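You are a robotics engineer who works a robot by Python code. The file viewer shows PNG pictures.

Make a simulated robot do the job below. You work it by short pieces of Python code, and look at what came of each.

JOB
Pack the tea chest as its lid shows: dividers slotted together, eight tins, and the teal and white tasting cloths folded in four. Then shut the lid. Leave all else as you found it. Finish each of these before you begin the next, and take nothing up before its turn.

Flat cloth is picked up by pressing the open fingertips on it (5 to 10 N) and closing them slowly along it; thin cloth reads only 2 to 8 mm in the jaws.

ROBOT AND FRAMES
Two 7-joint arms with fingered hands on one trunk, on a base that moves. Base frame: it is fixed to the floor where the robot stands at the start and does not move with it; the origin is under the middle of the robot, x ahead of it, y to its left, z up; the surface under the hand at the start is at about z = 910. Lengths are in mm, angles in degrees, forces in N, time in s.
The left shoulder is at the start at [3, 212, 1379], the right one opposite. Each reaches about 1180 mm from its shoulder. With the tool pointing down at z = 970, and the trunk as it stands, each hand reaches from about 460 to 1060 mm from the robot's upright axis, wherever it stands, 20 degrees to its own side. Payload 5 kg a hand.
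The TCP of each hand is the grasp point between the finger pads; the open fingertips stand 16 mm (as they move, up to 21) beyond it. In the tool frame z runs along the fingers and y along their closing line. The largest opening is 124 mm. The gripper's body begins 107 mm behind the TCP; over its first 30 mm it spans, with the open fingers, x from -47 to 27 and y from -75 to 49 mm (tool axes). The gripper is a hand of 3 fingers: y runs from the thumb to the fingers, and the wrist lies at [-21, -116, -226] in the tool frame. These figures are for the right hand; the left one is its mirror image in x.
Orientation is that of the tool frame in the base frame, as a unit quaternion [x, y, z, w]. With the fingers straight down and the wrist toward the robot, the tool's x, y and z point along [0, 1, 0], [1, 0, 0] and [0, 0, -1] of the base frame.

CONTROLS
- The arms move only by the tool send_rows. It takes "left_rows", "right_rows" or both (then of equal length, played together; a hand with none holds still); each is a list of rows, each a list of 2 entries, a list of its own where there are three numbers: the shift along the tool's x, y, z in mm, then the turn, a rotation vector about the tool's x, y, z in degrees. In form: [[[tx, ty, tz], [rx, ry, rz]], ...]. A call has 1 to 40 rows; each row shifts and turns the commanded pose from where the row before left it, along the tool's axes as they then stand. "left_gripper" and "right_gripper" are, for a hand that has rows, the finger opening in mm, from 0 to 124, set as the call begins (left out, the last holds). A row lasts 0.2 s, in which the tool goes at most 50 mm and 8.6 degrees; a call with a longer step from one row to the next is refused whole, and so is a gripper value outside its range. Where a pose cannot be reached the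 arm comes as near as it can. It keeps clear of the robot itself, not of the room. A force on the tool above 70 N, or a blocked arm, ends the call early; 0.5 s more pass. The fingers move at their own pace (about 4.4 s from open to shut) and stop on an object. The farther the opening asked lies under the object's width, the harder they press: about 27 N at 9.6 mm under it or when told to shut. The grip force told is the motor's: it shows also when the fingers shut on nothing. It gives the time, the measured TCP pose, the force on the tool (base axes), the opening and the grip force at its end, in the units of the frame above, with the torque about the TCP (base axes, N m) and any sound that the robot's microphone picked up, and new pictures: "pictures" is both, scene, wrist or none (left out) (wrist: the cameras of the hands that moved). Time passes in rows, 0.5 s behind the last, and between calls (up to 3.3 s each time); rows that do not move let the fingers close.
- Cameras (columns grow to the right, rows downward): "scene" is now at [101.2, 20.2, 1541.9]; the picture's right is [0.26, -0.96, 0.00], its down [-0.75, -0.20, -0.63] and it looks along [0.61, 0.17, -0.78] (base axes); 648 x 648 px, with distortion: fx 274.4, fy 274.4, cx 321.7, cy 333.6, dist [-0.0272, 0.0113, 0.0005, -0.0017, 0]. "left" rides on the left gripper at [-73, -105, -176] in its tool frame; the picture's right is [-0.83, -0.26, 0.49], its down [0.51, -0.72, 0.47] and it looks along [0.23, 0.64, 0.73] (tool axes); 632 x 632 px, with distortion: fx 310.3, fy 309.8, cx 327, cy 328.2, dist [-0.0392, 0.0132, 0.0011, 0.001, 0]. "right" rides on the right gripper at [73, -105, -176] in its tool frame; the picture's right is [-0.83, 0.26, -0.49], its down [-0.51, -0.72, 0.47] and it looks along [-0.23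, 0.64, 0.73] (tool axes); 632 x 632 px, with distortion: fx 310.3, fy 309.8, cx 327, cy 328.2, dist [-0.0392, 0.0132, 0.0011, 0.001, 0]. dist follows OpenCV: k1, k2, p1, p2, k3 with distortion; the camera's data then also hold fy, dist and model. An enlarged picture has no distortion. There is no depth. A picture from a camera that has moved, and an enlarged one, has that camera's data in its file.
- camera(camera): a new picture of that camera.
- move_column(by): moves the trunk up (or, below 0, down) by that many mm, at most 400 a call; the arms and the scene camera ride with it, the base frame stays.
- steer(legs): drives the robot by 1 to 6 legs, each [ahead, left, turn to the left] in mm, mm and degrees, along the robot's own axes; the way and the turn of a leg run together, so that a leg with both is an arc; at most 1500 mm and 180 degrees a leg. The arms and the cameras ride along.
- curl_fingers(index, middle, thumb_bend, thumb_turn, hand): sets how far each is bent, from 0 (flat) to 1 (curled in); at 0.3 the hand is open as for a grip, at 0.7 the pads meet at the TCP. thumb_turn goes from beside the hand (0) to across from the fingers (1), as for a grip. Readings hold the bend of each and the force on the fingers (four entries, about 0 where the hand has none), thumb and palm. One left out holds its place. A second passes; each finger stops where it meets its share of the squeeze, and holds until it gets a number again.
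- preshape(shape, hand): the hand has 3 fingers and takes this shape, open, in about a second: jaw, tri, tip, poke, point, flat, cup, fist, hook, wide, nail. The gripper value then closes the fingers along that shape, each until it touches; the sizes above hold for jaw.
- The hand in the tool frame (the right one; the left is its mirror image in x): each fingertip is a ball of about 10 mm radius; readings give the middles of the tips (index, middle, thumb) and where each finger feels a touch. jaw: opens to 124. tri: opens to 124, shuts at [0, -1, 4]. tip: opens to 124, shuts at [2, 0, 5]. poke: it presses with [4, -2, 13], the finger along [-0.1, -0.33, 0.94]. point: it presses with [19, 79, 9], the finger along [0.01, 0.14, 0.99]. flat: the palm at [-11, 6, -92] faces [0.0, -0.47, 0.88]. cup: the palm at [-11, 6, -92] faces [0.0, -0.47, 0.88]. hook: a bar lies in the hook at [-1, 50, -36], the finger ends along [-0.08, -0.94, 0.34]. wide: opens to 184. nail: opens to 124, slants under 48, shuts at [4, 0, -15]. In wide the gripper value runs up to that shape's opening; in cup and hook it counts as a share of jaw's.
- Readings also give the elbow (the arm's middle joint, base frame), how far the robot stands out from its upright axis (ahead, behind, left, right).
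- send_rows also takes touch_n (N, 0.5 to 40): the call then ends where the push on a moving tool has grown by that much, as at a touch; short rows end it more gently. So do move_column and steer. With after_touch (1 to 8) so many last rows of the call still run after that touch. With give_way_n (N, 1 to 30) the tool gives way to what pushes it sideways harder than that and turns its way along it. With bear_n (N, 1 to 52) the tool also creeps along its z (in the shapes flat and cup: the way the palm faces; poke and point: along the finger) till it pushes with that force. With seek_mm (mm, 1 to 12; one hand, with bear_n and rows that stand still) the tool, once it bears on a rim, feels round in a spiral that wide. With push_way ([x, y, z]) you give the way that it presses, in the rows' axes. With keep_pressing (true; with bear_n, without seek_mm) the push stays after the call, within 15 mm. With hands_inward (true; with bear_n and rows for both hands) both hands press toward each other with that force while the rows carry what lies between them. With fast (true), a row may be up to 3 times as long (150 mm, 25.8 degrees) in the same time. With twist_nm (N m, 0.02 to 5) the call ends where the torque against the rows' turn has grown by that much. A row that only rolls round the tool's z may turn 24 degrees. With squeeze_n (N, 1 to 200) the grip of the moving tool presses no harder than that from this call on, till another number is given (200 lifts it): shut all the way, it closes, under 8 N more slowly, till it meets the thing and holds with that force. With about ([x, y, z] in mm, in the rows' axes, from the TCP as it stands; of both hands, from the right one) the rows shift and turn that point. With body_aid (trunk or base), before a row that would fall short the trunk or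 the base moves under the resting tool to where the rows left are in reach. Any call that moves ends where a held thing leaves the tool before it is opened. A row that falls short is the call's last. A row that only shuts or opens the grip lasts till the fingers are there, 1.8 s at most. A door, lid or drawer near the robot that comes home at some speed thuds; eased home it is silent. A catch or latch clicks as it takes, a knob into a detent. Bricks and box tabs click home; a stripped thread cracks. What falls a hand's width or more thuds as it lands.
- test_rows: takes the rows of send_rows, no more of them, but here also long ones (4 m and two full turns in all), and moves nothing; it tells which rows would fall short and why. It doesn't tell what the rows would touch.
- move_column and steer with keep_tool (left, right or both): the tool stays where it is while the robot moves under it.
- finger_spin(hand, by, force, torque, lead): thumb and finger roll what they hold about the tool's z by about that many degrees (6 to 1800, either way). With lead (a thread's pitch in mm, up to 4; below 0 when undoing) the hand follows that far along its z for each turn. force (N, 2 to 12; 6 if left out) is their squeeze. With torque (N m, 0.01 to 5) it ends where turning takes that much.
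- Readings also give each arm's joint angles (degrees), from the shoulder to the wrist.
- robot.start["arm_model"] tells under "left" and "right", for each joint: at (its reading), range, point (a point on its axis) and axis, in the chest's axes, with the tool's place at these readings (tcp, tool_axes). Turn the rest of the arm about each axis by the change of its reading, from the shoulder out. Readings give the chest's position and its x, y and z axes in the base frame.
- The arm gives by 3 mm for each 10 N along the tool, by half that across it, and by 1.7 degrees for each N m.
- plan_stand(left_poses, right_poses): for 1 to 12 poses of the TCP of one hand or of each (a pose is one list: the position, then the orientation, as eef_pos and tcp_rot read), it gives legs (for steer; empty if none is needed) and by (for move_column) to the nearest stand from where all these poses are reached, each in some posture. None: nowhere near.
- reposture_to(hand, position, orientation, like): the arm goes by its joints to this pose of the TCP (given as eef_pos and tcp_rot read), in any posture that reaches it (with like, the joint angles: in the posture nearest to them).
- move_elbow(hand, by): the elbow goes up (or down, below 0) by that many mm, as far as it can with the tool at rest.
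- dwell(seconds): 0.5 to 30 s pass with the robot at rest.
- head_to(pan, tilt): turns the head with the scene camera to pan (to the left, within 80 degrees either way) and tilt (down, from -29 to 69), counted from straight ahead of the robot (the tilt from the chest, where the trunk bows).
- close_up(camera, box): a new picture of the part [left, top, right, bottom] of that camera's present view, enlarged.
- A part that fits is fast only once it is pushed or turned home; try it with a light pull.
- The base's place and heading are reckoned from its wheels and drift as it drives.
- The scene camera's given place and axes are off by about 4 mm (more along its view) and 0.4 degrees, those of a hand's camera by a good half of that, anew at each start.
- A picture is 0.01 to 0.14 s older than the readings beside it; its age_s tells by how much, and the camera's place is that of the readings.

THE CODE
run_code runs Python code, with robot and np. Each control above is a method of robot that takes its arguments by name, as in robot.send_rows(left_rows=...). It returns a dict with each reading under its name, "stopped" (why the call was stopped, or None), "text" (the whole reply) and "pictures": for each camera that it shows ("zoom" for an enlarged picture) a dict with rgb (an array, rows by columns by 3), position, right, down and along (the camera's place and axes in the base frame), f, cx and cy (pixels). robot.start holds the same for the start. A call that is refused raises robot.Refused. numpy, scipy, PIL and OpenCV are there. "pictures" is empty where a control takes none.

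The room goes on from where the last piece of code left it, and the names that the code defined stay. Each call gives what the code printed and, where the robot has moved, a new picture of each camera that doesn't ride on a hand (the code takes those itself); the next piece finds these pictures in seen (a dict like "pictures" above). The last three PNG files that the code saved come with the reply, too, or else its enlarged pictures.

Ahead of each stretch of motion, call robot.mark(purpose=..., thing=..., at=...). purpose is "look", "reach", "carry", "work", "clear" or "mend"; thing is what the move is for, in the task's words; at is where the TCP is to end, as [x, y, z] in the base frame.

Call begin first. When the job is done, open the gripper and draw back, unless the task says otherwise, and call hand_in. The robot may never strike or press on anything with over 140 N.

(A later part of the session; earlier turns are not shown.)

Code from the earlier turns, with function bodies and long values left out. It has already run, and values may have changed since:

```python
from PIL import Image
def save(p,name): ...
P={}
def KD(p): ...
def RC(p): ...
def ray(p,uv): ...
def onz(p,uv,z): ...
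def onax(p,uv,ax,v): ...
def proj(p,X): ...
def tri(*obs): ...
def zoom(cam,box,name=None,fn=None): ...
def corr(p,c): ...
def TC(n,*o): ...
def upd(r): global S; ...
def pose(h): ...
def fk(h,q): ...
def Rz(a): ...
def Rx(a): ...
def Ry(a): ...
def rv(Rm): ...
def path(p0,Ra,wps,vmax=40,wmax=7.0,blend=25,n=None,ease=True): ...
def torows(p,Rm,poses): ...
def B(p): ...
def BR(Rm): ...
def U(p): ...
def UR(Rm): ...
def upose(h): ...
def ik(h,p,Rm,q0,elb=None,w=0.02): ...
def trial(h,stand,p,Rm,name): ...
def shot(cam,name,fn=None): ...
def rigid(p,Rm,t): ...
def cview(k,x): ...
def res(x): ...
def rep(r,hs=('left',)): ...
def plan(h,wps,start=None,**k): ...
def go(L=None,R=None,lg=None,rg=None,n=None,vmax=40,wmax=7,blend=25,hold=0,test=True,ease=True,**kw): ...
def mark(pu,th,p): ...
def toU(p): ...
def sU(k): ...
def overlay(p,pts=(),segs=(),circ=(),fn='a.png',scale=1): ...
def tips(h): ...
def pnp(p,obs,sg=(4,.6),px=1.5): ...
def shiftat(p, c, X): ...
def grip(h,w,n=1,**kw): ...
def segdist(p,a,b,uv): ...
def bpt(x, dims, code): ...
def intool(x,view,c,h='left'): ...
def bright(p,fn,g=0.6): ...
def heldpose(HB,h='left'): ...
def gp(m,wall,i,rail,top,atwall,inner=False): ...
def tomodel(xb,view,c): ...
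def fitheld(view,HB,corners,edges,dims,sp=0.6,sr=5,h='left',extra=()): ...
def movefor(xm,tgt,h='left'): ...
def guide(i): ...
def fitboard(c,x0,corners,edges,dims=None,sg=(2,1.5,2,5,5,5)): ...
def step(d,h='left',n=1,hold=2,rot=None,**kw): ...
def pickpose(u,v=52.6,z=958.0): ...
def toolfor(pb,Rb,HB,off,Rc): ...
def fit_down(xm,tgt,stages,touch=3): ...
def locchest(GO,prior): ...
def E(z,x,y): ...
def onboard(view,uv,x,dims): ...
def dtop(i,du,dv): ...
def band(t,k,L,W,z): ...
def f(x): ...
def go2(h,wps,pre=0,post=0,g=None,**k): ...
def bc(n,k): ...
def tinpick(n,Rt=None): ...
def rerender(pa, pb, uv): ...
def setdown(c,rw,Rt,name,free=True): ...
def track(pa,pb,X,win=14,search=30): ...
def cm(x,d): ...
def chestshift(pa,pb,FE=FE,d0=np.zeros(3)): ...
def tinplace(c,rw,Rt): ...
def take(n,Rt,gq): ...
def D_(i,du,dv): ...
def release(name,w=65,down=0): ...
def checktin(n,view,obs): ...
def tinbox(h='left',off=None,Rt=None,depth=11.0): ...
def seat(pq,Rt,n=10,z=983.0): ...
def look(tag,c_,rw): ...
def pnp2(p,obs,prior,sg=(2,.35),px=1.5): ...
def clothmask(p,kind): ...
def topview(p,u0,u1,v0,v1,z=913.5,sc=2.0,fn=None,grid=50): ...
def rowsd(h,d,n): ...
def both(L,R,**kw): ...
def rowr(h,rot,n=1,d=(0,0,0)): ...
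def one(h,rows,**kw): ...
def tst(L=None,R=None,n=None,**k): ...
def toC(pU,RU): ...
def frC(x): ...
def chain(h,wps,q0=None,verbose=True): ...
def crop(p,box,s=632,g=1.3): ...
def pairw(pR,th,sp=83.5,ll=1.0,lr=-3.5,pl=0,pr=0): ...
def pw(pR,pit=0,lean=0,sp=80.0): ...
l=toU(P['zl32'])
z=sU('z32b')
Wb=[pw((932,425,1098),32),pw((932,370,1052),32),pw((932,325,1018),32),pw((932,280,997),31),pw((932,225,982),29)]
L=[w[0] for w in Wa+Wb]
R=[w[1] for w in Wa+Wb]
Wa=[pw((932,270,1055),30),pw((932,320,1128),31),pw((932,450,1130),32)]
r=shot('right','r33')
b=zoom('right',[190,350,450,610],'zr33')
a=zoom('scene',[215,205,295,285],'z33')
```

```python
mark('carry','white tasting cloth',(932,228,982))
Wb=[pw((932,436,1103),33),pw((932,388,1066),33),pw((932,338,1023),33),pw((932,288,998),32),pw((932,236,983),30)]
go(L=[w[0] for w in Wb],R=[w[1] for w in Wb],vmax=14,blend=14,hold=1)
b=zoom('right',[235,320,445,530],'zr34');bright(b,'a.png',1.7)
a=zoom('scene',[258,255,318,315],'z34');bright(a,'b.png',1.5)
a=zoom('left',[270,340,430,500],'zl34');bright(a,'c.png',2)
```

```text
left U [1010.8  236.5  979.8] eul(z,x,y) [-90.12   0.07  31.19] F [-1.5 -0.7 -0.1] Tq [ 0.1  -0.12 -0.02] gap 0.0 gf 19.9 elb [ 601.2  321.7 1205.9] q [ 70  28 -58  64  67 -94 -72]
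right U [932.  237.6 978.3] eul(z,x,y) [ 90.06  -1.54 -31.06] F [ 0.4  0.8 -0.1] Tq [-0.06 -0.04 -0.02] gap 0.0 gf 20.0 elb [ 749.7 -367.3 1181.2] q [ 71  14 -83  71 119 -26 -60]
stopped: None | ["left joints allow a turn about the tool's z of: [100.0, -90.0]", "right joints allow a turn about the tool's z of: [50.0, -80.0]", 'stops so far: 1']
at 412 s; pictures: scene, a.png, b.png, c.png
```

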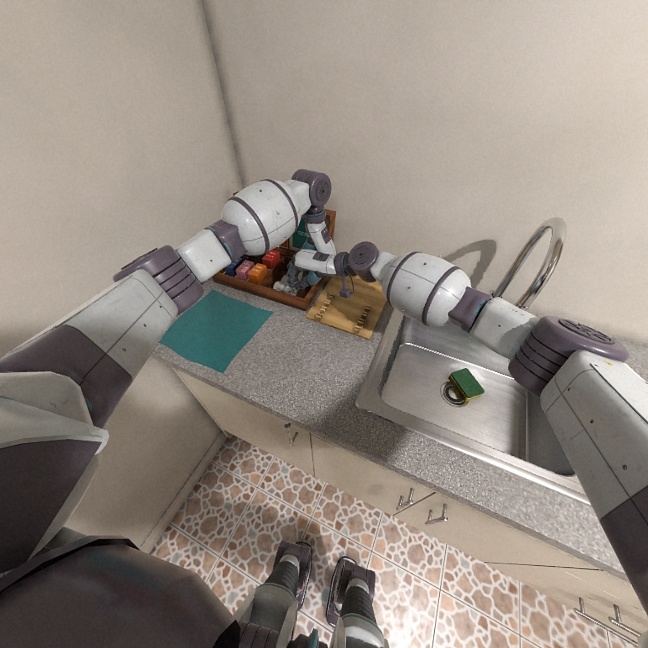

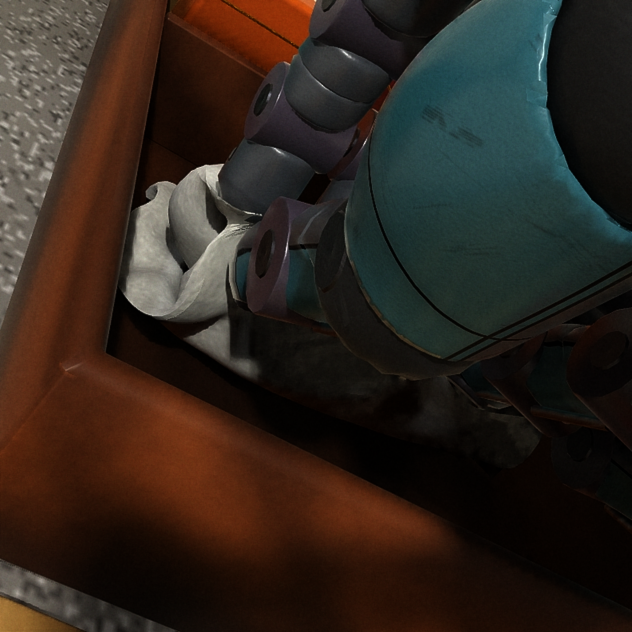

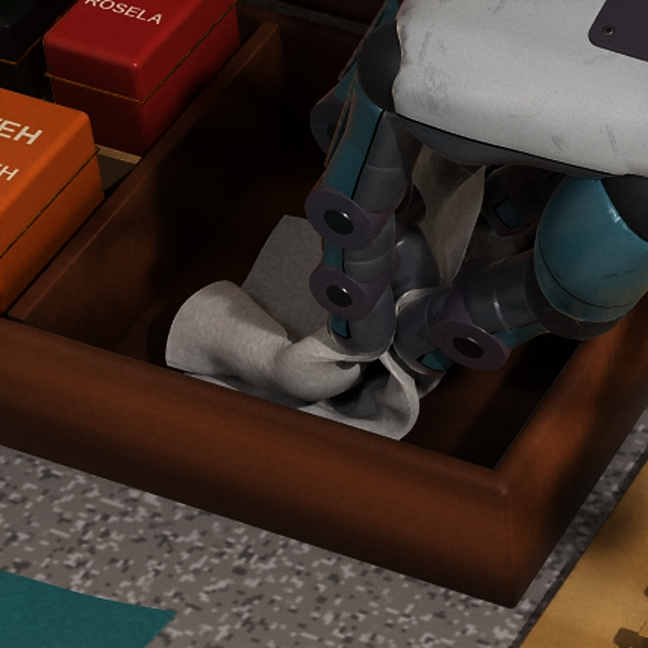

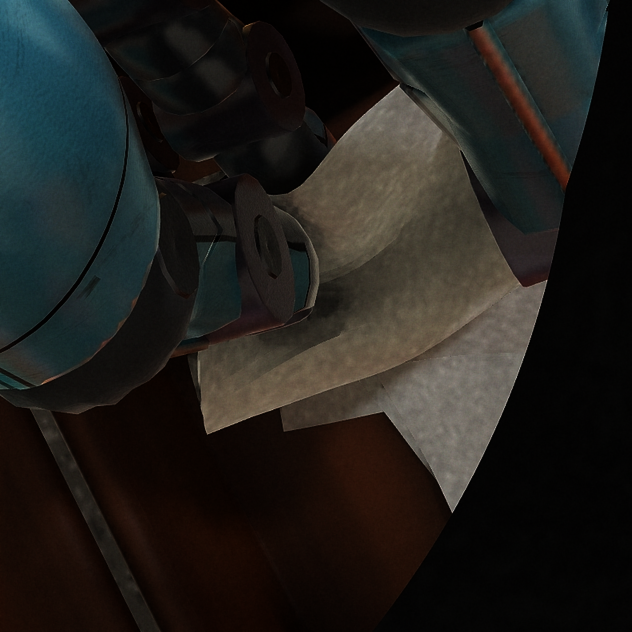

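```python
l=toU(P['zl34']);r=toU(P['zr34']);z=sU('z34')
for nm,uv in[('sil corner',(208,433)),('edge',(400,365)),('corner2',(283,431)),('notch',(385,412)),('flat',(452,512))]:print(nm,[onz(l,uv,zz) for zz in(960,945,930,921)])
for nm,uv in[('flat corner',(286,215)),('flat2',(245,285)),('tube top',(225,282)),('tube low',(168,362)),('bulge',(405,438))]:print(nm,[onz(z,uv,zz) for zz in(960,945,930,918)])
for nm,uv in[('tip',(150,190)),('near bulge',(150,318)),('mid',(300,400)),('far',(525,468))]:print(nm,[onz(r,uv,zz) for zz in(960,945,930,921)])
print(tips('left'),tips('right'))
```

```text
sil corner [array([1043.4,  274.6,  960. ]), array([1050.4,  277.1,  945. ]), array([1057.3,  279.7,  930. ]), array([1061.5,  281.2,  921. ])]
edge [array([1003. ,  279.2,  960. ]), array([1007.3,  282.1,  945. ]), array([1011.6,  285. ,  930. ]), array([1014.2,  286.7,  921. ])]
corner2 [array([1029.5,  280.4,  960. ]), array([1035.6,  283.4,  945. ]), array([1041.6,  286.3,  930. ]), array([1045.2,  288.1,  921. ])]
notch [array([1009.9,  285.5,  960. ]), array([1014.7,  288.8,  945. ]), array([1019.4,  292. ,  930. ]), array([1022.3,  294. ,  921. ])]
flat [array([1007.9,  306.1,  960. ]), array([1012.5,  310.8,  945. ]), array([1017.1,  315.5,  930. ]), array([1019.9,  318.3,  921. ])]
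flat corner [array([977.2, 300.2, 960. ]), array([992.8, 311. , 945. ]), array([1008.4,  321.8,  930. ]), array([1020.9,  330.4,  918. ])]
flat2 [array([943.3, 295.1, 960. ]), array([958. , 305.7, 945. ]), array([972.8, 316.4, 930. ]), array([984.5, 324.9, 918. ])]
tube top [array([942. , 301.3, 960. ]), array([956.7, 312.1, 945. ]), array([971.4, 322.9, 930. ]), array([983.1, 331.5, 918. ])]
tube low [array([903.8, 298.3, 960. ]), array([917.6, 309. , 945. ]), array([931.3, 319.7, 930. ]), array([942.3, 328.3, 918. ])]
bulge [array([904.1, 219.4, 960. ]), array([917.8, 228.1, 945. ]), array([931.6, 236.8, 930. ]), array([942.5, 243.7, 918. ])]
tip [array([907.1, 251.9, 960. ]), array([913.7, 277.4, 945. ]), array([920.4, 303. , 930. ]), array([924.4, 318.3, 921. ])]
near bulge [array([912. , 208.3, 960. ]), array([919.3, 228.1, 945. ]), array([926.6, 248. , 930. ]), array([931. , 259.9, 921. ])]
mid [array([949.7, 207.6, 960. ]), array([961.9, 227.3, 945. ]), array([974.2, 247.1, 930. ]), array([981.5, 258.9, 921. ])]
far [array([1020.1,  225.1,  960. ]), array([1041.6,  247.2,  945. ]), array([1063.1,  269.2,  930. ]), array([1076. ,  282.5,  921. ])]
[array([999.1, 236.7, 972.2]), array([1026. ,  238.6,  976.2]), array([1009.7,  248.9,  982.5])] [array([924.6, 245.2, 977.7]), array([948.3, 243.1, 976. ]), array([934.4, 229.7, 969.5])]
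at 412 s; pictures: none, as the robot has not moved
```

```python
mark('carry','white tasting cloth',(932,213,983))
both(rowr('left',(-4,0,0),5,d=(0,-25,3)),rowr('right',(-4,0,0),5,d=(0,-25,3)),touch_n=4)
b=zoom('right',[235,320,445,530],'zr35');bright(b,'a.png',1.7)
a=zoom('scene',[262,255,322,315],'z35');bright(a,'b.png',1.5)
a=zoom('left',[270,340,430,500],'zl35');bright(a,'c.png',2)
```

```text
left U [1010.9  211.5  984.2] eul(z,x,y) [-90.03  -0.13  27.19] F [-0.9 -0.8  0. ] Tq [ 0.09 -0.05  0.  ] gap 0.0 gf 20.0 elb [ 604.4  316.3 1202. ] q [ 70  28 -56  64  69 -94 -71]
right U [932.3 211.7 982.7] eul(z,x,y) [ 90.31  -1.37 -27.17] F [0.5 0.7 0.2] Tq [-0.07 -0.04 -0.03] gap 0.0 gf 20.2 elb [ 761.4 -386.5 1210.9] q [ 75  16 -88  74 118 -26 -55]
stopped: None | ["left joints allow a turn about the tool's z of: [100.0, -90.0]", "right joints allow a turn about the tool's z of: [10.0, -80.0]", 'stops so far: 1']
left [[-11.7, 3.8, 6.6], [15.2, 0.1, 4.2], [-1.1, -11.9, 4.1]] [0.1, 0.0, 0.1, 0.0, 0.1, 0.1]
right [[7.4, 6.3, 4.3], [-16.2, 3.3, 5.2], [-2.2, -11.3, 3.5]] [0.0, 0.0, 0.1, 0.1, 0.0, 0.1]
at 414 s; pictures: scene, a.png, b.png, c.png
```

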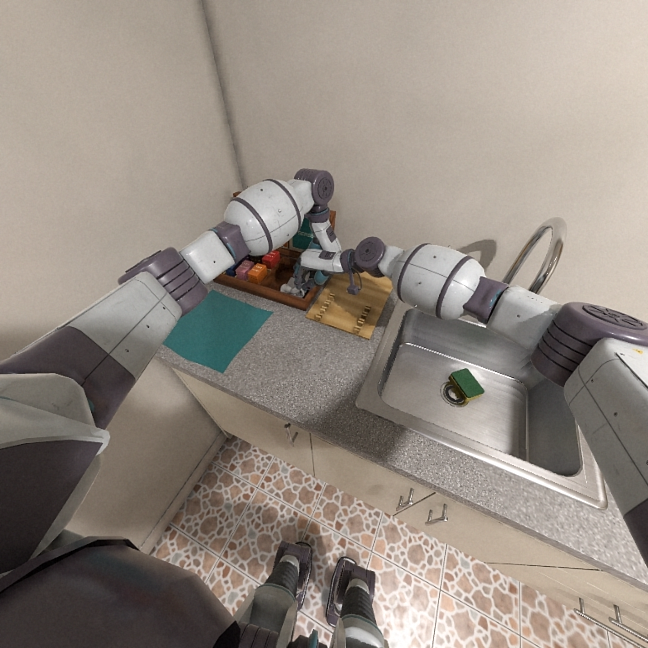

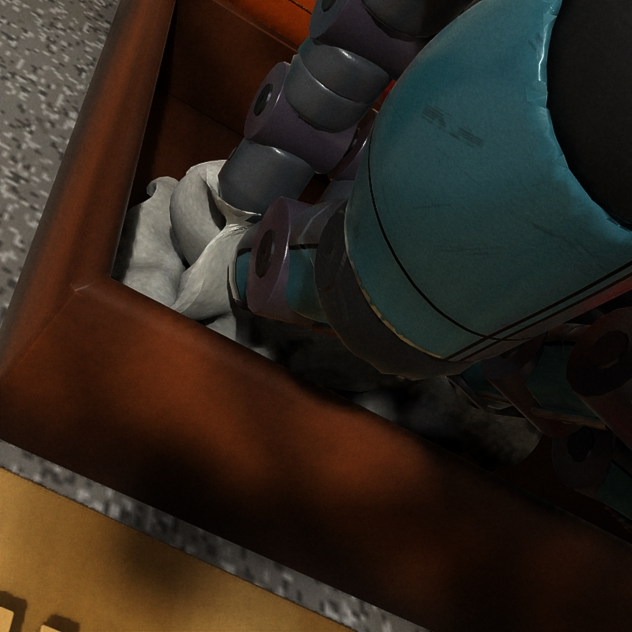

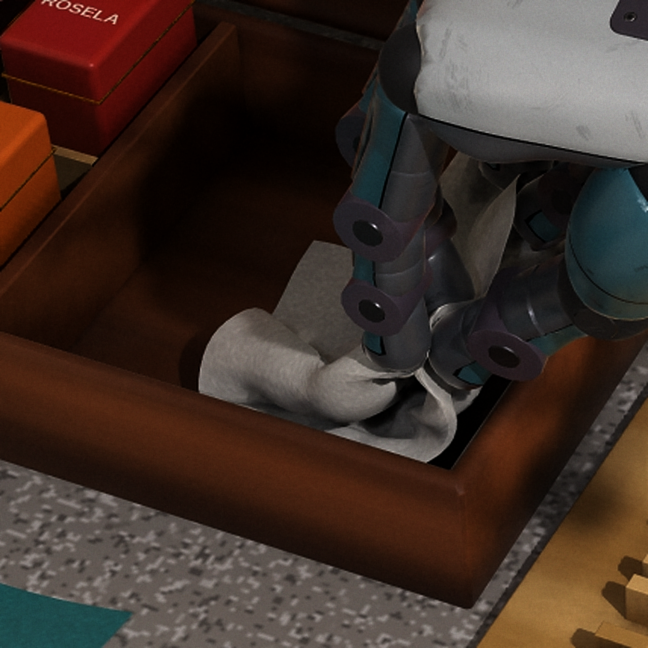

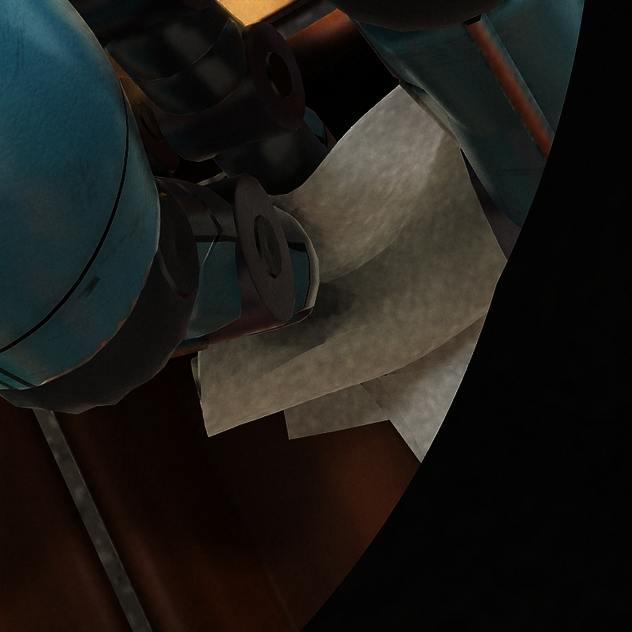

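```python
Wa=[pw((932,215,1060),18),pw((932,190,1118),0,lean=2),pw((932,138,1105),-18,lean=3)]
Wb=[pw((932,146,1052),-20,lean=3),pw((932,200,1032),-20,lean=3),pw((932,250,1003),-17,lean=4),pw((932,288,980),-12,lean=4),pw((932,300,955),-6,lean=4)]
L=[w[0] for w in Wa+Wb];R=[w[1] for w in Wa+Wb]
print(tst(L=L,R=R,vmax=30))
chain('left',L);chain('right',R)
```

```text
every row is in reach
left fingertips at the last pose, as now bent (base frame): [[937.0, 459.0, 950.0], [962.0, 468.0, 953.0], [945.0, 476.0, 951.0]]
right fingertips at the last pose, as now bent (base frame): [[860.0, 458.0, 950.0], [884.0, 459.0, 951.0], [872.0, 443.0, 952.0]]
left [1012.  214. 1061.] err 0.0 0.0 q [ 73  29 -51  64  77 -98 -72] elb [ 606.  329. 1228.] wr [1034.  250. 1312.]
left [1012.  189. 1119.] err 0.0 0.0 q [ 72  29 -42  63  89 -99 -73] elb [ 601.  334. 1226.] wr [1026.  301. 1347.]
left [1012.  137. 1106.] err 0.0 0.0 q [ 66  27 -34  61  99 -95 -76] elb [ 594.  316. 1183.] wr [1024.  314. 1289.]
left [1012.  145. 1053.] err 0.0 0.0 q [ 63  26 -34  57  99 -94 -82] elb [ 587.  311. 1164.] wr [1025.  328. 1229.]
left [1012.  199. 1033.] err 0.0 0.0 q [ 65  27 -34  50  99 -97 -89] elb [ 587.  319. 1176.] wr [1025.  382. 1209.]
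left [1012.  249. 1004.] err 0.0 0.0 q [ 66  28 -35  43  97 -98 -96] elb [ 588.  326. 1186.] wr [1021.  423. 1190.]
left [1012.  287.  981.] err 0.0 0.0 q [  68   28  -37   39   94  -97 -100] elb [ 592.  328. 1197.] wr [1020.  444. 1181.]
left [1012.  299.  956.] err 0.0 0.0 q [  67   29  -40   40   90  -94 -100] elb [ 589.  330. 1193.] wr [1019.  434. 1172.]
right [ 932.  215. 1060.] err 0.0 0.0 q [ 89  15 -97  78 114 -28 -37] elb [ 789. -372. 1316.] wr [ 949.   33. 1237.]
right [ 932.  190. 1118.] err 0.0 0.0 q [ 103   11 -105   78  110  -41  -22] elb [ 790. -337. 1426.] wr [ 940.   71. 1343.]
right [ 932.  138. 1105.] err 0.0 0.0 q [ 108    7 -112   76  109  -54  -18] elb [ 782. -307. 1467.] wr [ 934.   94. 1355.]
right [ 932.  146. 1052.] err 0.0 0.0 q [ 105    4 -114   73  107  -53  -18] elb [ 783. -283. 1439.] wr [ 934.  111. 1304.]
right [ 932.  200. 1032.] err 0.0 0.0 q [ 102   -3 -113   64  108  -53  -19] elb [ 773. -227. 1413.] wr [ 934.  165. 1284.]
right [ 932.  250. 1003.] err 0.0 0.0 q [  98   -8 -113   56  107  -51  -21] elb [ 760. -187. 1381.] wr [ 930.  202. 1253.]
right [932. 288. 980.] err 0.0 0.0 q [  94  -10 -111   51  107  -47  -25] elb [ 751. -167. 1350.] wr [ 930.  218. 1225.]
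right [932. 300. 955.] err 0.0 0.0 q [  91   -9 -110   52  107  -41  -27] elb [ 753. -178. 1324.] wr [ 931.  205. 1191.]
at 414 s; pictures: scene
```

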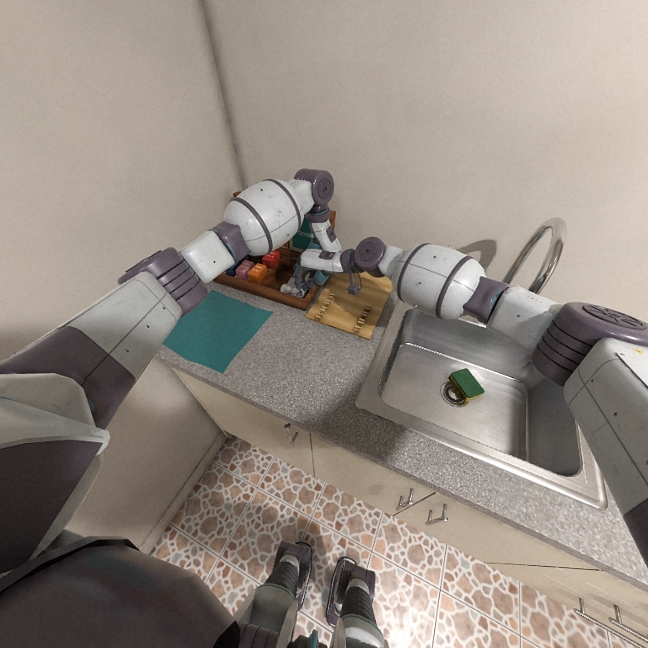

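```python
mark('mend','white tasting cloth',(932,138,1105))
go(L=[w[0] for w in Wa],R=[w[1] for w in Wa],vmax=20,wmax=5,blend=25,hold=2)
b=zoom('right',[190,320,470,600],'zr36');a=zoom('left',[270,300,550,580],'zl36')
Image.fromarray(np.hstack([a['rgb'],b['rgb']])).point(lambda x:min(255,x*1.3)).save('a.png')
a=zoom('scene',[280,235,370,325],'z36');bright(a,'b.png',1.2)
```

```text
left U [1011.3  136.4 1106.7] eul(z,x,y) [-90.39   2.9  -16.97] F [-3.  -0.8  0.7] Tq [0.02 0.07 0.  ] gap 0.0 gf 20.1 elb [ 594.4  317.  1184.9] q [ 66  27 -34  61  99 -95 -76]
right U [ 932.6  137.8 1105. ] eul(z,x,y) [89.79 -4.72 17.26] F [ 3.1  0.5 -0.7] Tq [ 0.1  -0.01  0.03] gap 0.0 gf 19.6 elb [ 779.8 -303.5 1475. ] q [ 110    7 -113   76  110  -53  -18]
stopped: None | ["left joints allow a turn about the tool's z of: [90.0, -90.0]", "right joints allow a turn about the tool's z of: [80.0, -80.0]", 'stops so far: 1']
at 417 s; pictures: scene, a.png, b.png
```

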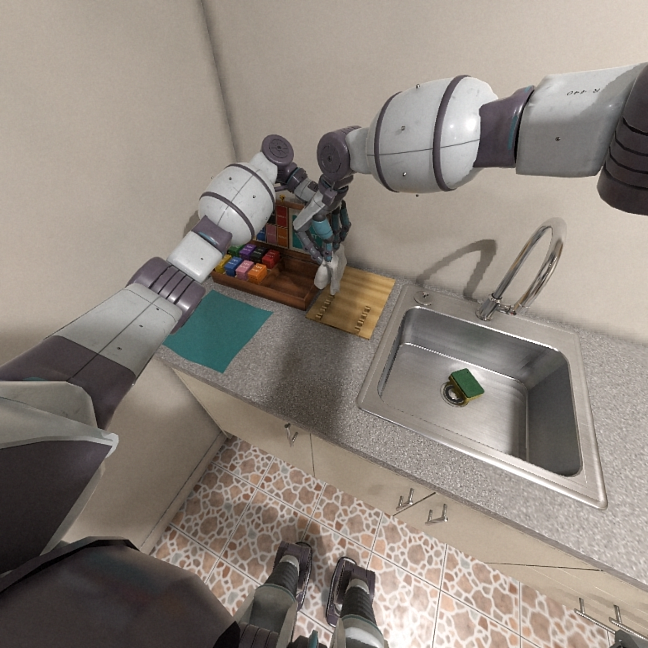

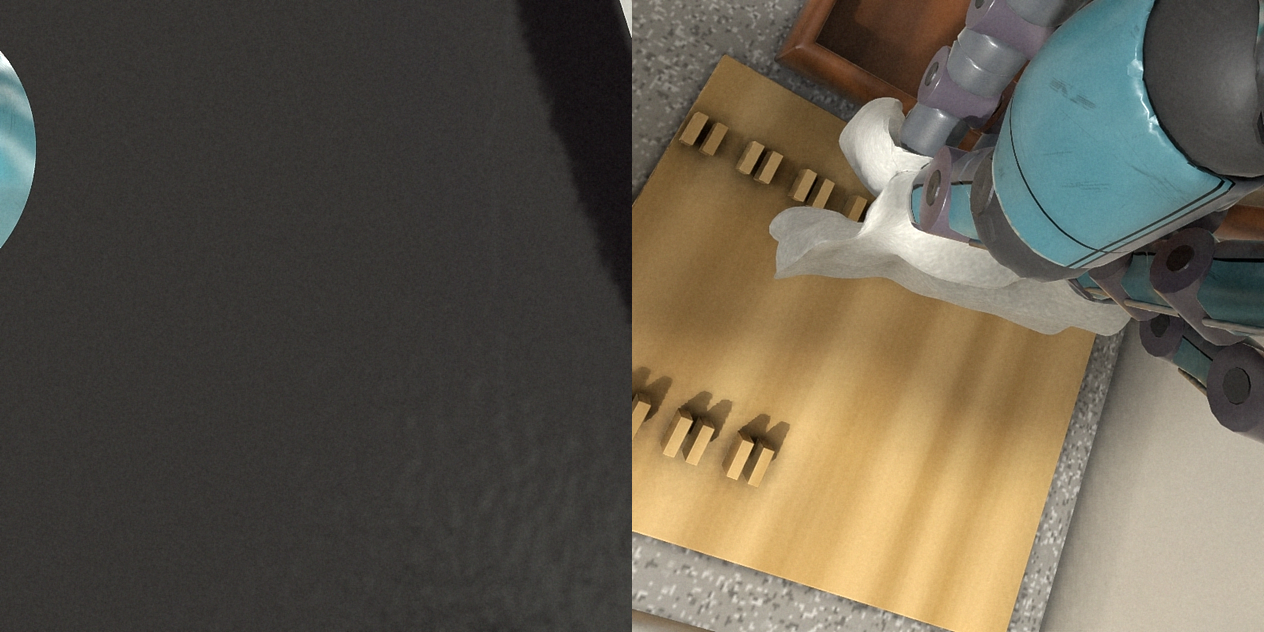

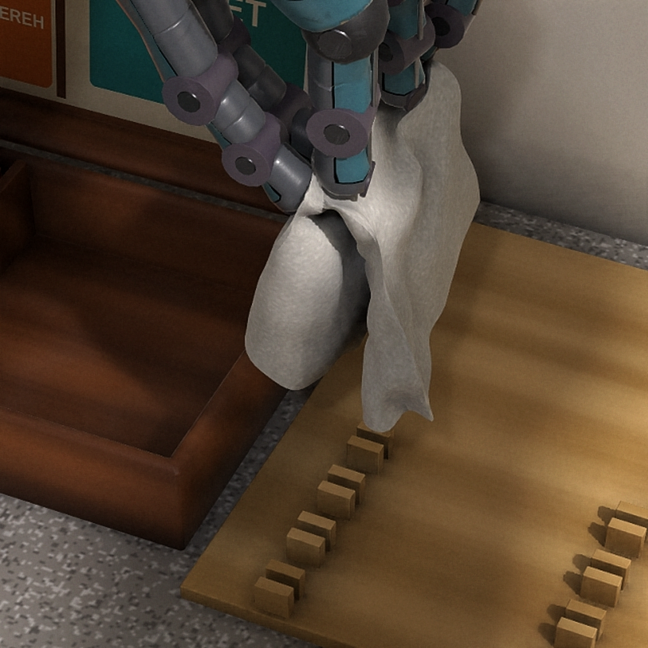

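```python
r=toU(P['zr36']);z=sU('z36')
for nm,a,b in[('tube L',(890-632,100),(248,340)),('tube low',(843-632,148),(295,389)),('fold1',(772-632,222),(378,430)),('fold2',(778-632,277),(433,419)),('far',(1055-632,333),(478,195)),('far top',(1125-632,330),(445,65))]:print(nm,tri((r,a),(z,b)))
print([onz(z,uv,945) for uv in[(272,583),(368,432)]],onz(z,(185,470),961))
```

```text
tube L (array([ 942.4,  173.3, 1001.1]), array([2., 2.]))
tube low (array([935.4, 146.9, 988.9]), array([0.6, 0.6]))
fold1 (array([920.2, 103.4, 995.1]), array([1.2, 1.2]))
fold2 (array([932.9,  84.8, 997.4]), array([1.4, 1.4]))
far (array([1063.9,  115.5, 1010.4]), array([0.7, 0.7]))
far top (array([1024.5,  119.9, 1097.6]), array([1.1, 1.1]))
[array([868.2, 125.9, 945. ]), array([968.1, 126.1, 945. ])] [898.4 180.6 961. ]
at 417 s; pictures: none, as the robot has not moved
```

```python
mark('carry','white tasting cloth',(931,288,978))
Wb=[pw((931,139,1058),-19,lean=3),pw((931,200,1038),-20,lean=3),pw((931,250,1006),-18,lean=4),pw((931,286,980),-14,lean=4)]
go(L=[w[0] for w in Wb],R=[w[1] for w in Wb],vmax=14,wmax=5,blend=10,hold=1)
b=zoom('right',[190,320,490,620],'zr37');bright(b,'a.png',1.3)
a=zoom('scene',[255,245,335,325],'z37');bright(a,'b.png',1.3)
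```

```text
left U [1010.5  284.4  980.7] eul(z,x,y) [-89.83   3.83 -13.25] F [-5.2 -1.4  1.4] Tq [0.1  0.09 0.03] gap 0.0 gf 19.9 elb [ 592.9  327.4 1196.8] q [  68   28  -37   38   95  -97 -101]
right U [930.1 286.5 979.9] eul(z,x,y) [90.22 -5.2  13.38] F [ 5.3  0.9 -1. ] Tq [0.07 0.02 0.06] gap 0.0 gf 19.8 elb [ 745.7 -171.7 1292.7] q [ 86  -9 -94  50  87 -58 -23]
stopped: None | ["left joints allow a turn about the tool's z of: [20.0, -90.0]", "right joints allow a turn about the tool's z of: [60.0, -30.0]", 'stops so far: 1']
at 422 s; pictures: scene, a.png, b.png
```

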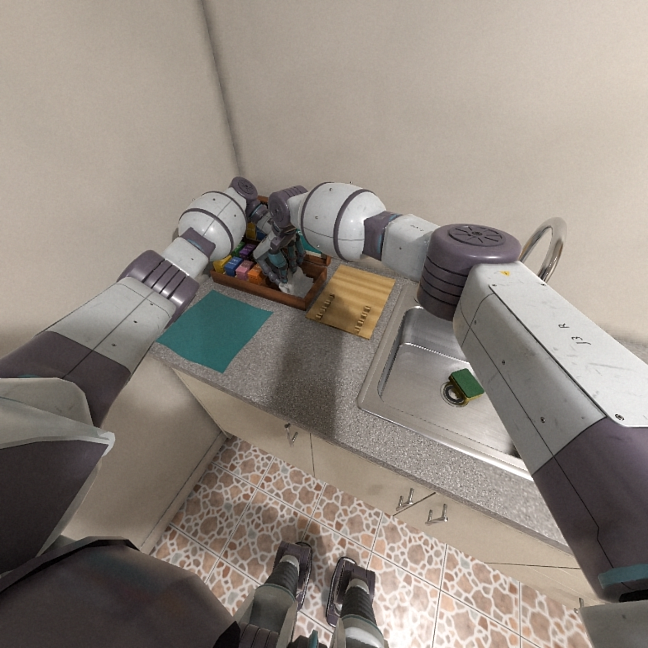

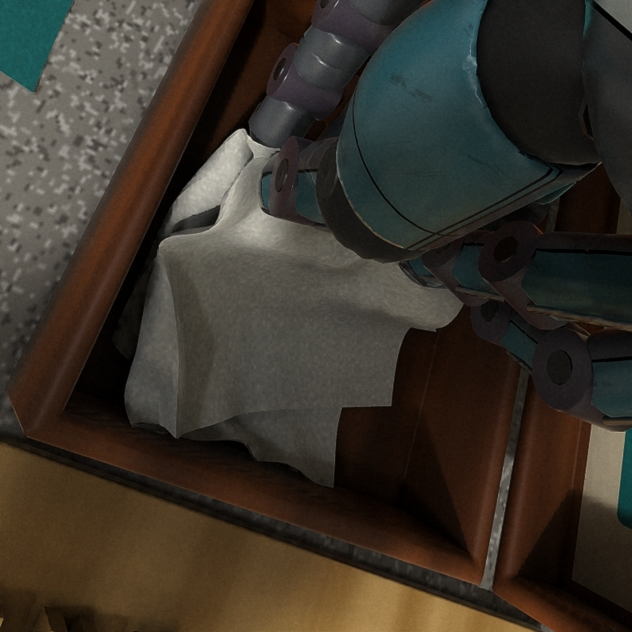

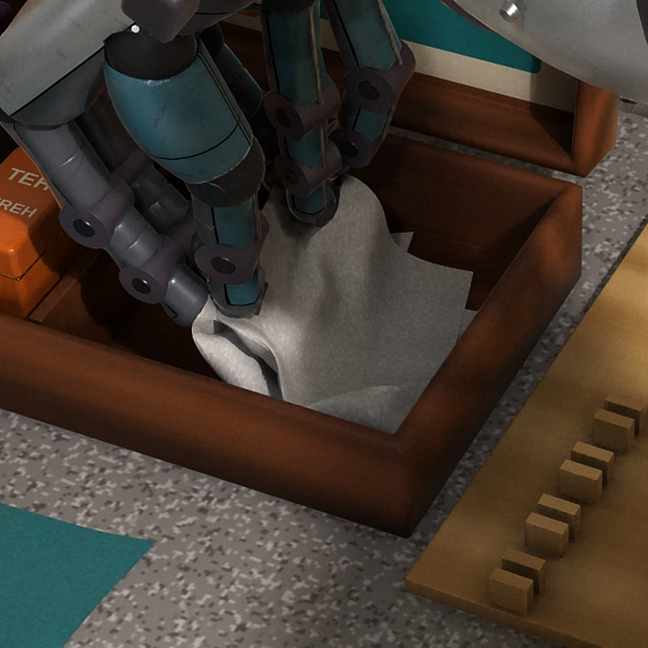

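```python
mark('carry','white tasting cloth',(931,298,957))
W=[pw((931.5,295,968),-9,lean=3.5,sp=79),pw((931.5,298,957),-3,lean=3.5,sp=79)]
go(L=[w[0] for w in W],R=[w[1] for w in W],vmax=8,wmax=2,blend=4,touch_n=4)
b=zoom('right',[190,320,490,620],'zr38');bright(b,'a.png',1.3)
a=zoom('scene',[250,245,330,325],'z38');bright(a,'b.png',1.3)
```

```text
left U [1011.   296.2  957.6] eul(z,x,y) [-90.16   3.25  -2.34] F [-2.6 -1.2  0.6] Tq [0.08 0.1  0.  ] gap 0.0 gf 20.4 elb [ 586.1  333.7 1191.9] q [ 67  30 -41  43  88 -94 -98]
right U [931.1 298.  957.3] eul(z,x,y) [89.99 -4.89  2.03] F [ 2.6  0.8 -0.5] Tq [ 0.02 -0.04  0.01] gap 0.0 gf 20.5 elb [ 750.6 -208.1 1254.9] q [ 81  -5 -90  54  87 -48 -26]
stopped: None | ["left joints allow a turn about the tool's z of: [30.0, -90.0]", "right joints allow a turn about the tool's z of: [60.0, -30.0]", 'stops so far: 1']
at 424 s; pictures: scene, a.png, b.png
```

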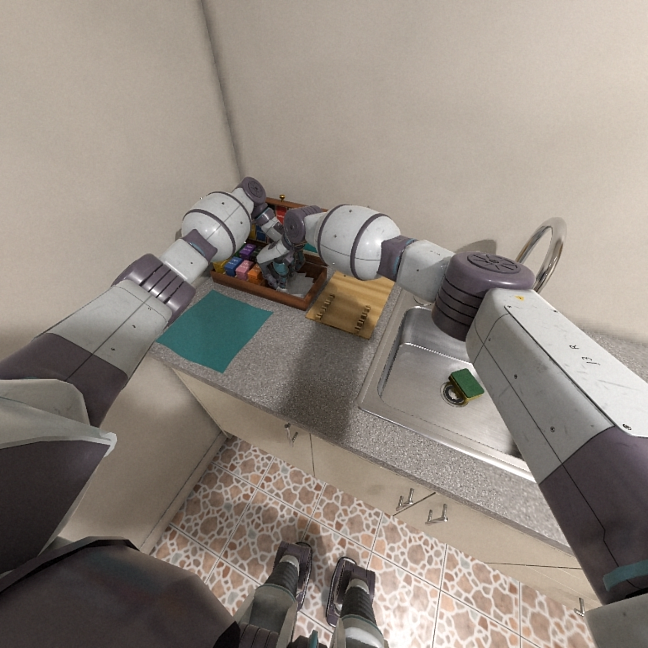

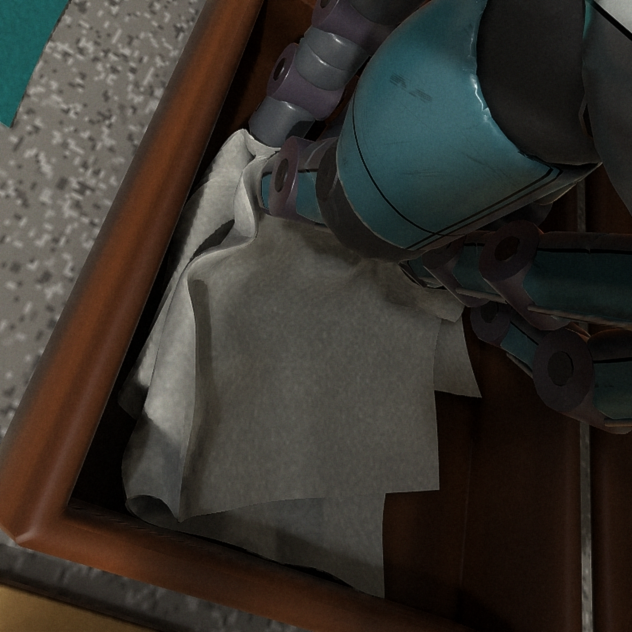

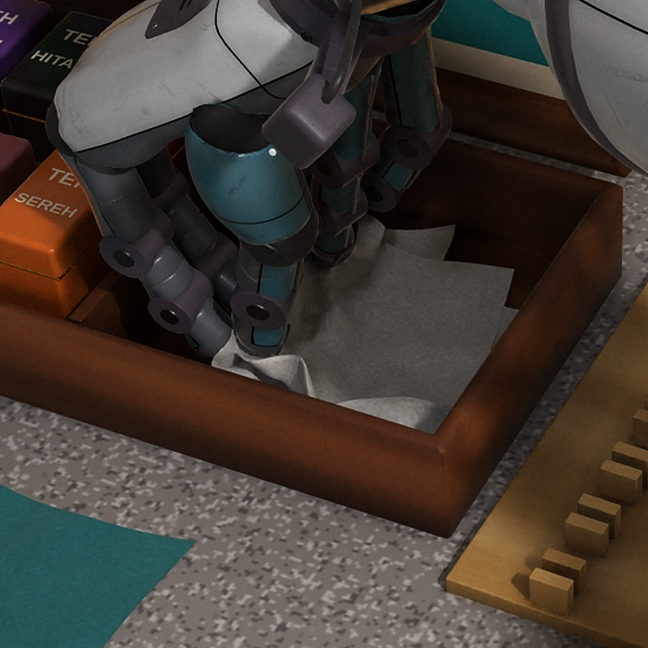

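```python
r=toU(P['zr38'])
for uv in[(480,397),(439,490),(384,596),(182,519),(128,505),(120,402)]:print(uv,onz(r,uv,924))
mark('clear','white tasting cloth',(931,316,964))
rl=rowr('left',(6,0,0),4,d=(0,3,3))+rowr('left',(3,0,0),4,d=(0,15,4));rr=rowr('right',(6,0,0),4,d=(0,3,3))+rowr('right',(3,0,0),4,d=(0,15,4))
both(rl,rr,left_gripper=20,right_gripper=20,touch_n=5)
b=zoom('right',[190,320,490,620],'zr39');bright(b,'a.png',1.3)
a=zoom('scene',[250,245,330,325],'z39');bright(a,'b.png',1.3)
```

```text
(480, 397) [1062.4  265.3  924. ]
(439, 490) [1046.   229.5  924. ]
(384, 596) [1027.6  196.1  924. ]
(182, 519) [950.1 196.7 924. ]
(128, 505) [932.9 195.5 924. ]
(120, 402) [919.5 216.7 924. ]
left U [1010.9  314.2  967.5] eul(z,x,y) [-90.53   3.44   6.98] F [-0.  -0.2  0.5] Tq [0.08 0.01 0.  ] gap 19.9 gf 0.0 elb [ 580.   344.8 1198. ] q [ 68  31 -44  49  83 -92 -94]
right U [930.5 315.3 966.5] eul(z,x,y) [89.26 -4.94 -7.09] F [-0.4 -2.1  0.8] Tq [ 0.14 -0.05 -0.07] gap 20.3 gf 0.0 elb [ 750.3 -227.5 1233.9] q [ 78  -3 -86  57  87 -42 -29]
stopped: None | ["left joints allow a turn about the tool's z of: [50.0, -90.0]", "right joints allow a turn about the tool's z of: [70.0, -40.0]", 'stops so far: 1']
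left [[-8.1, 19.8, 5.0], [14.6, 19.8, 5.1], [0.3, -20.8, 4.8]] [0.0, 0.0, 0.1, 0.0, 0.0, 0.0]
right [[7.6, 20.3, 5.0], [-15.8, 19.2, 5.5], [-0.2, -21.1, 3.1]] [0.0, 2.5, 0.0, 0.0, 0.0, 0.1]
at 426 s; pictures: scene, a.png, b.png
```

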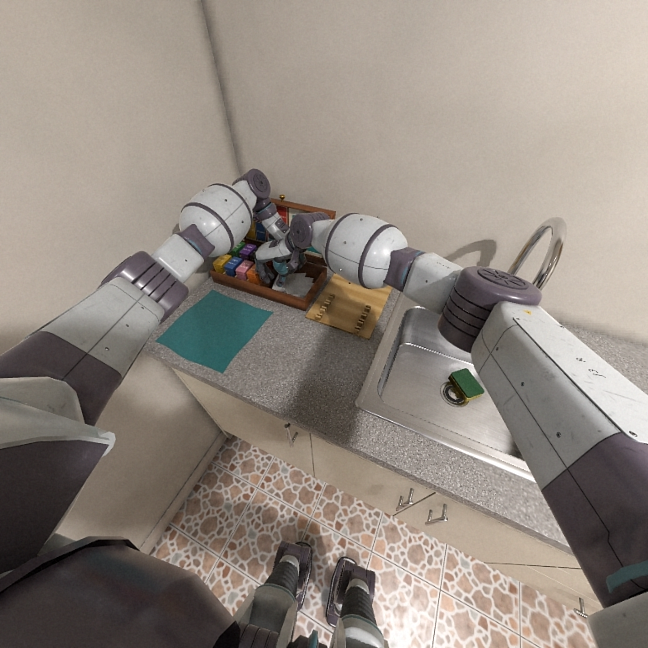

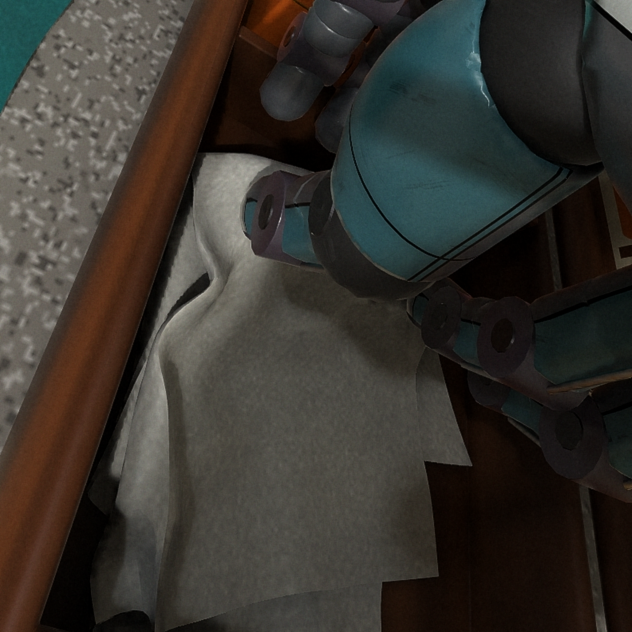

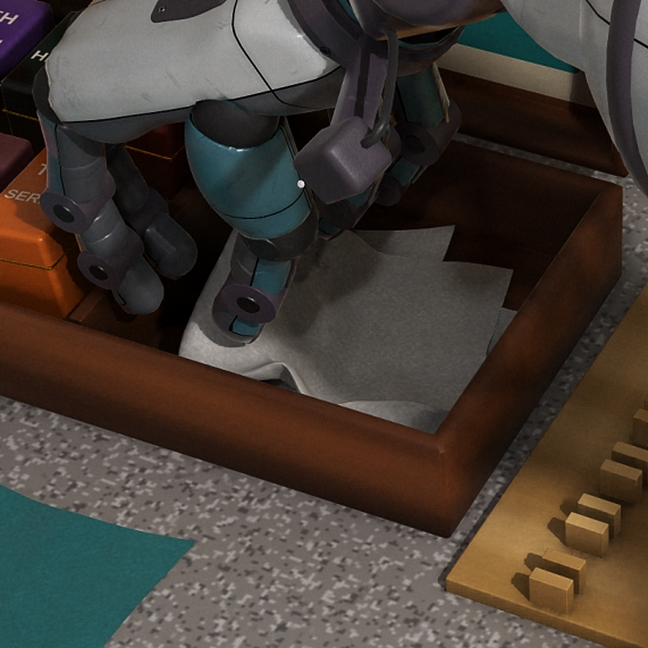

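```python
mark('clear','white tasting cloth',(860,290,1050))
W=[pw((931,305,985),7,lean=3.5,sp=80),pw((925,300,1025),5,lean=3.5,sp=82),pw((850,290,1055),0,lean=2,sp=95)]
go(L=[w[0] for w in W],R=[w[1] for w in W],vmax=22,blend=15,hold=1)
r=shot('right','r40');l=shot('left','l40')
Image.fromarray(np.hstack([l['rgb'],r['rgb']])).save('c.png')
a=zoom('scene',[262,250,332,320],'z40');bright(a,'b.png',1.4)
```

```text
left U [ 945.1  288.9 1055.3] eul(z,x,y) [-90.01   2.27   0.96] F [ 0.2 -0.2  0.7] Tq [ 0.12  0.02 -0.03] gap 19.9 gf 0.0 elb [ 523.8  397.2 1194.1] q [ 63  40 -39  69  92 -98 -80]
right U [ 851.1  290.5 1054.4] eul(z,x,y) [90.44 -3.3  -0.86] F [-0.2  0.  -0.1] Tq [ 0.   -0.04 -0.02] gap 20.6 gf 0.2 elb [ 776.7 -263.5 1305. ] q [ 87   2 -90  76  84 -49  -9]
stopped: None | ["left joints allow a turn about the tool's z of: [100.0, -80.0]", "right joints allow a turn about the tool's z of: [80.0, -70.0]", 'stops so far: 1']
at 429 s; pictures: scene, c.png, b.png
```

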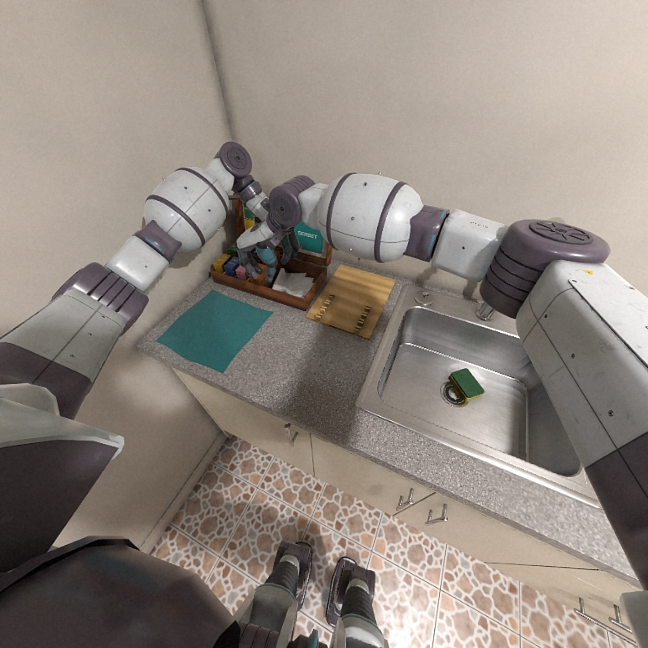

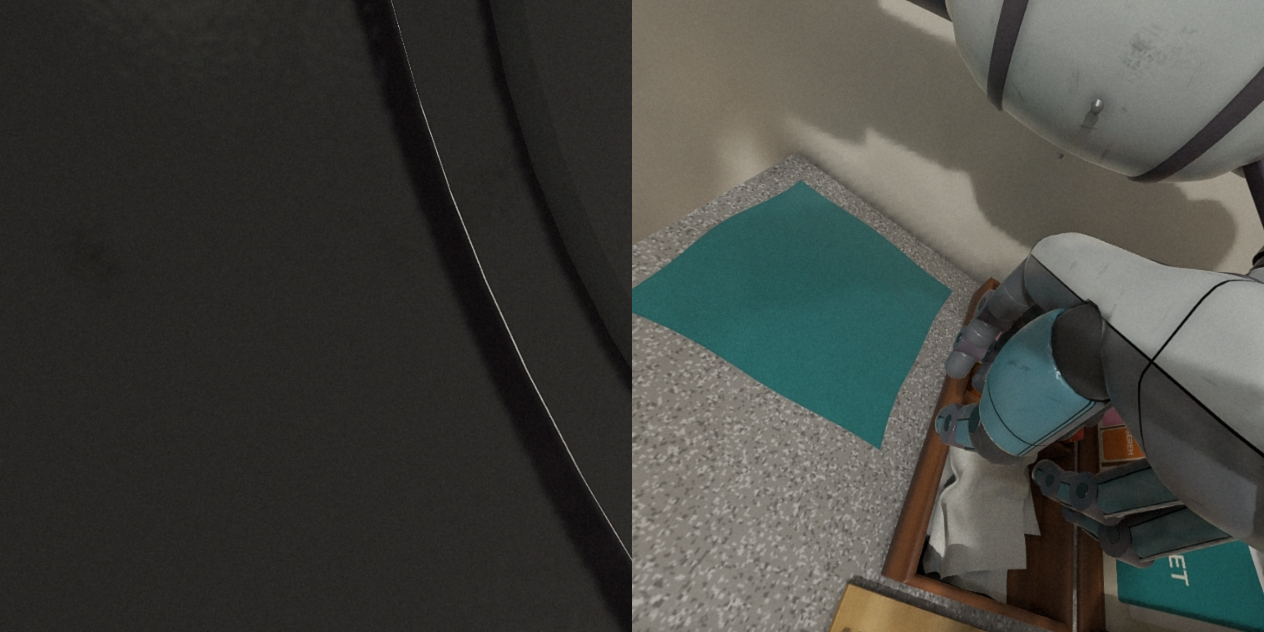

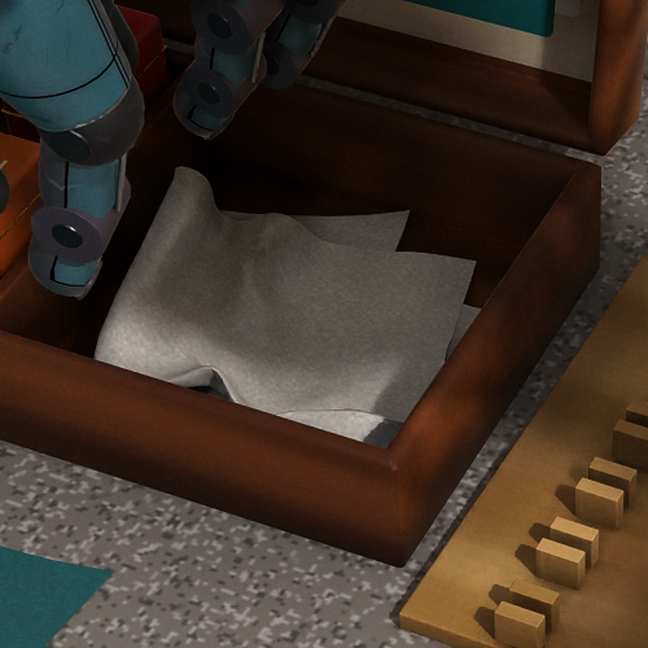

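```python
b=zoom('right',[280,430,460,610],'zr40');bright(b,'a.png',1.6)
c=zoom('scene',[295,265,320,290],'z41');bright(c,'b.png',1.8)
r=toU(P['zr39']);z=sU('z40');r38=toU(P['zr38'])
for nm,a,b in[('bottom corner',(471,466),(410,211)),('top corner',(438,576),(476,261))]:print(nm,tri((r,a),(z,b)))
print(tri((r38,(480,397)),(z,(410,211))))
print('fold near',tri((r,(197,155)),(z,(96,358))),'hump',tri((r,(163,335)),(z,(213,368))))
print([onz(z,(178,168),zz) for zz in(925,935,945)])
```

```text
bottom corner (array([1073.3,  269.5,  911.5]), array([1.4, 1.4]))
top corner (array([1054.3,  231.3,  913.3]), array([1.1, 1.1]))
(array([1072.6,  268.8,  912.3]), array([1.5, 1.5]))
fold near (array([901.9, 300.6, 959.6]), array([0.8, 0.8])) hump (array([900. , 246.3, 977.3]), array([5., 5.]))
[array([1042.3,  355.2,  925. ]), array([1031.4,  347.5,  935. ]), array([1020.6,  339.8,  945. ])]
at 429 s; pictures: a.png, b.png
```

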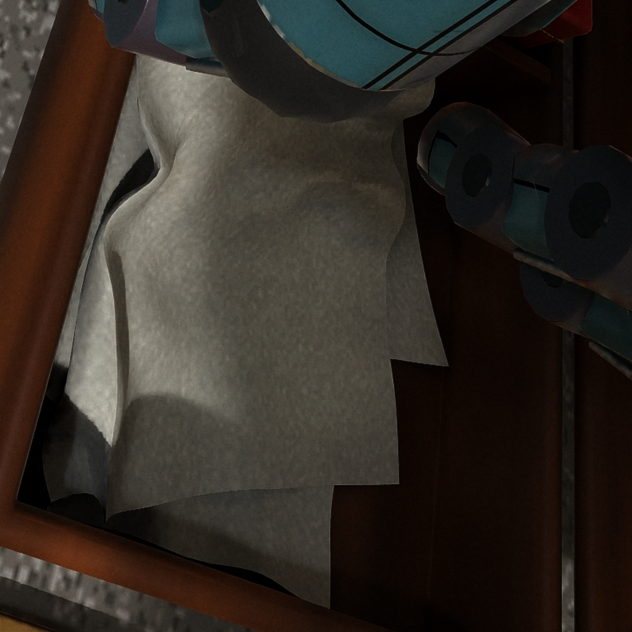

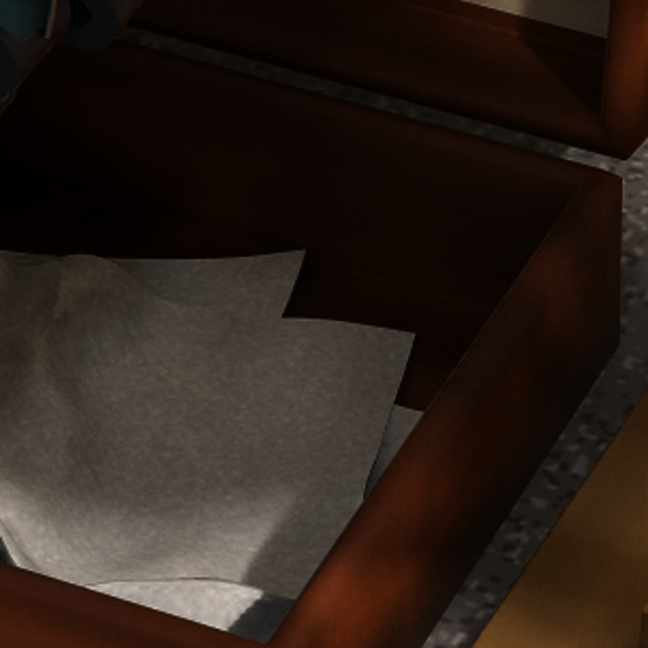

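```python
r39=toU(P['zr39']);r40=toU(P['zr40']);z=sU('z40')
for nm,a,b in[('A',(471,466),(448,366)),('B',(438,576),(399,484)),('notch B/C',(382,582),(332,486)),('notch A/B',(425,461),(391,359)),('hump',(163,335),(107,232)),('kink',(212,277),(160,165))]:print(nm,tri((r39,a),(r40,b)))
for nm,a,b in[('A',(410,211),(448,366)),('B',(476,261),(399,484)),('hump',(213,368),(107,232))]:print('scene+40',nm,tri((z,a),(r40,b)))
print('C',onz(r40,(330,607),924))
print('wall inner near right',onz(r40,(17,502),961),onz(z,(385,450),961),'floor far edge',onz(r40,(432,520),920),onz(r40,(445,330),920))
topview(r40,890,1080,180,360,z=925,sc=4,fn='a.png',grid=20)
im=np.array(Image.open('a.png')).astype(float);Image.fromarray(np.clip(im*1.6,0,255).astype(np.uint8)).save('a.png')
```

```text
A (array([1067.6,  267.3,  918.4]), array([0.1, 0.1]))
B (array([1055.2,  231.3,  913.9]), array([0.1, 0.1]))
notch B/C (array([1021.3,  222.7,  923.2]), array([0.1, 0.1]))
notch A/B (array([1041.1,  261.1,  920.2]), array([0.1, 0.1]))
hump (array([913.2, 251.1, 950.8]), array([0., 0.]))
kink (array([923.2, 272.1, 950.5]), array([0.6, 0.6]))
scene+40 A (array([1074.1,  269.7,  910.2]), array([1., 1.]))
scene+40 B (array([1055.9,  232. ,  911.6]), array([1., 1.]))
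scene+40 hump (array([893. , 244.3, 985.2]), array([2.7, 2.7]))
C [1025.2  196.7  924. ]
wall inner near right [904.2 192.2 961. ] [901.7 189.8 961. ] floor far edge [1064.   225.3  920. ] [1063.4  276.7  920. ]
at 429 s; pictures: a.png
```

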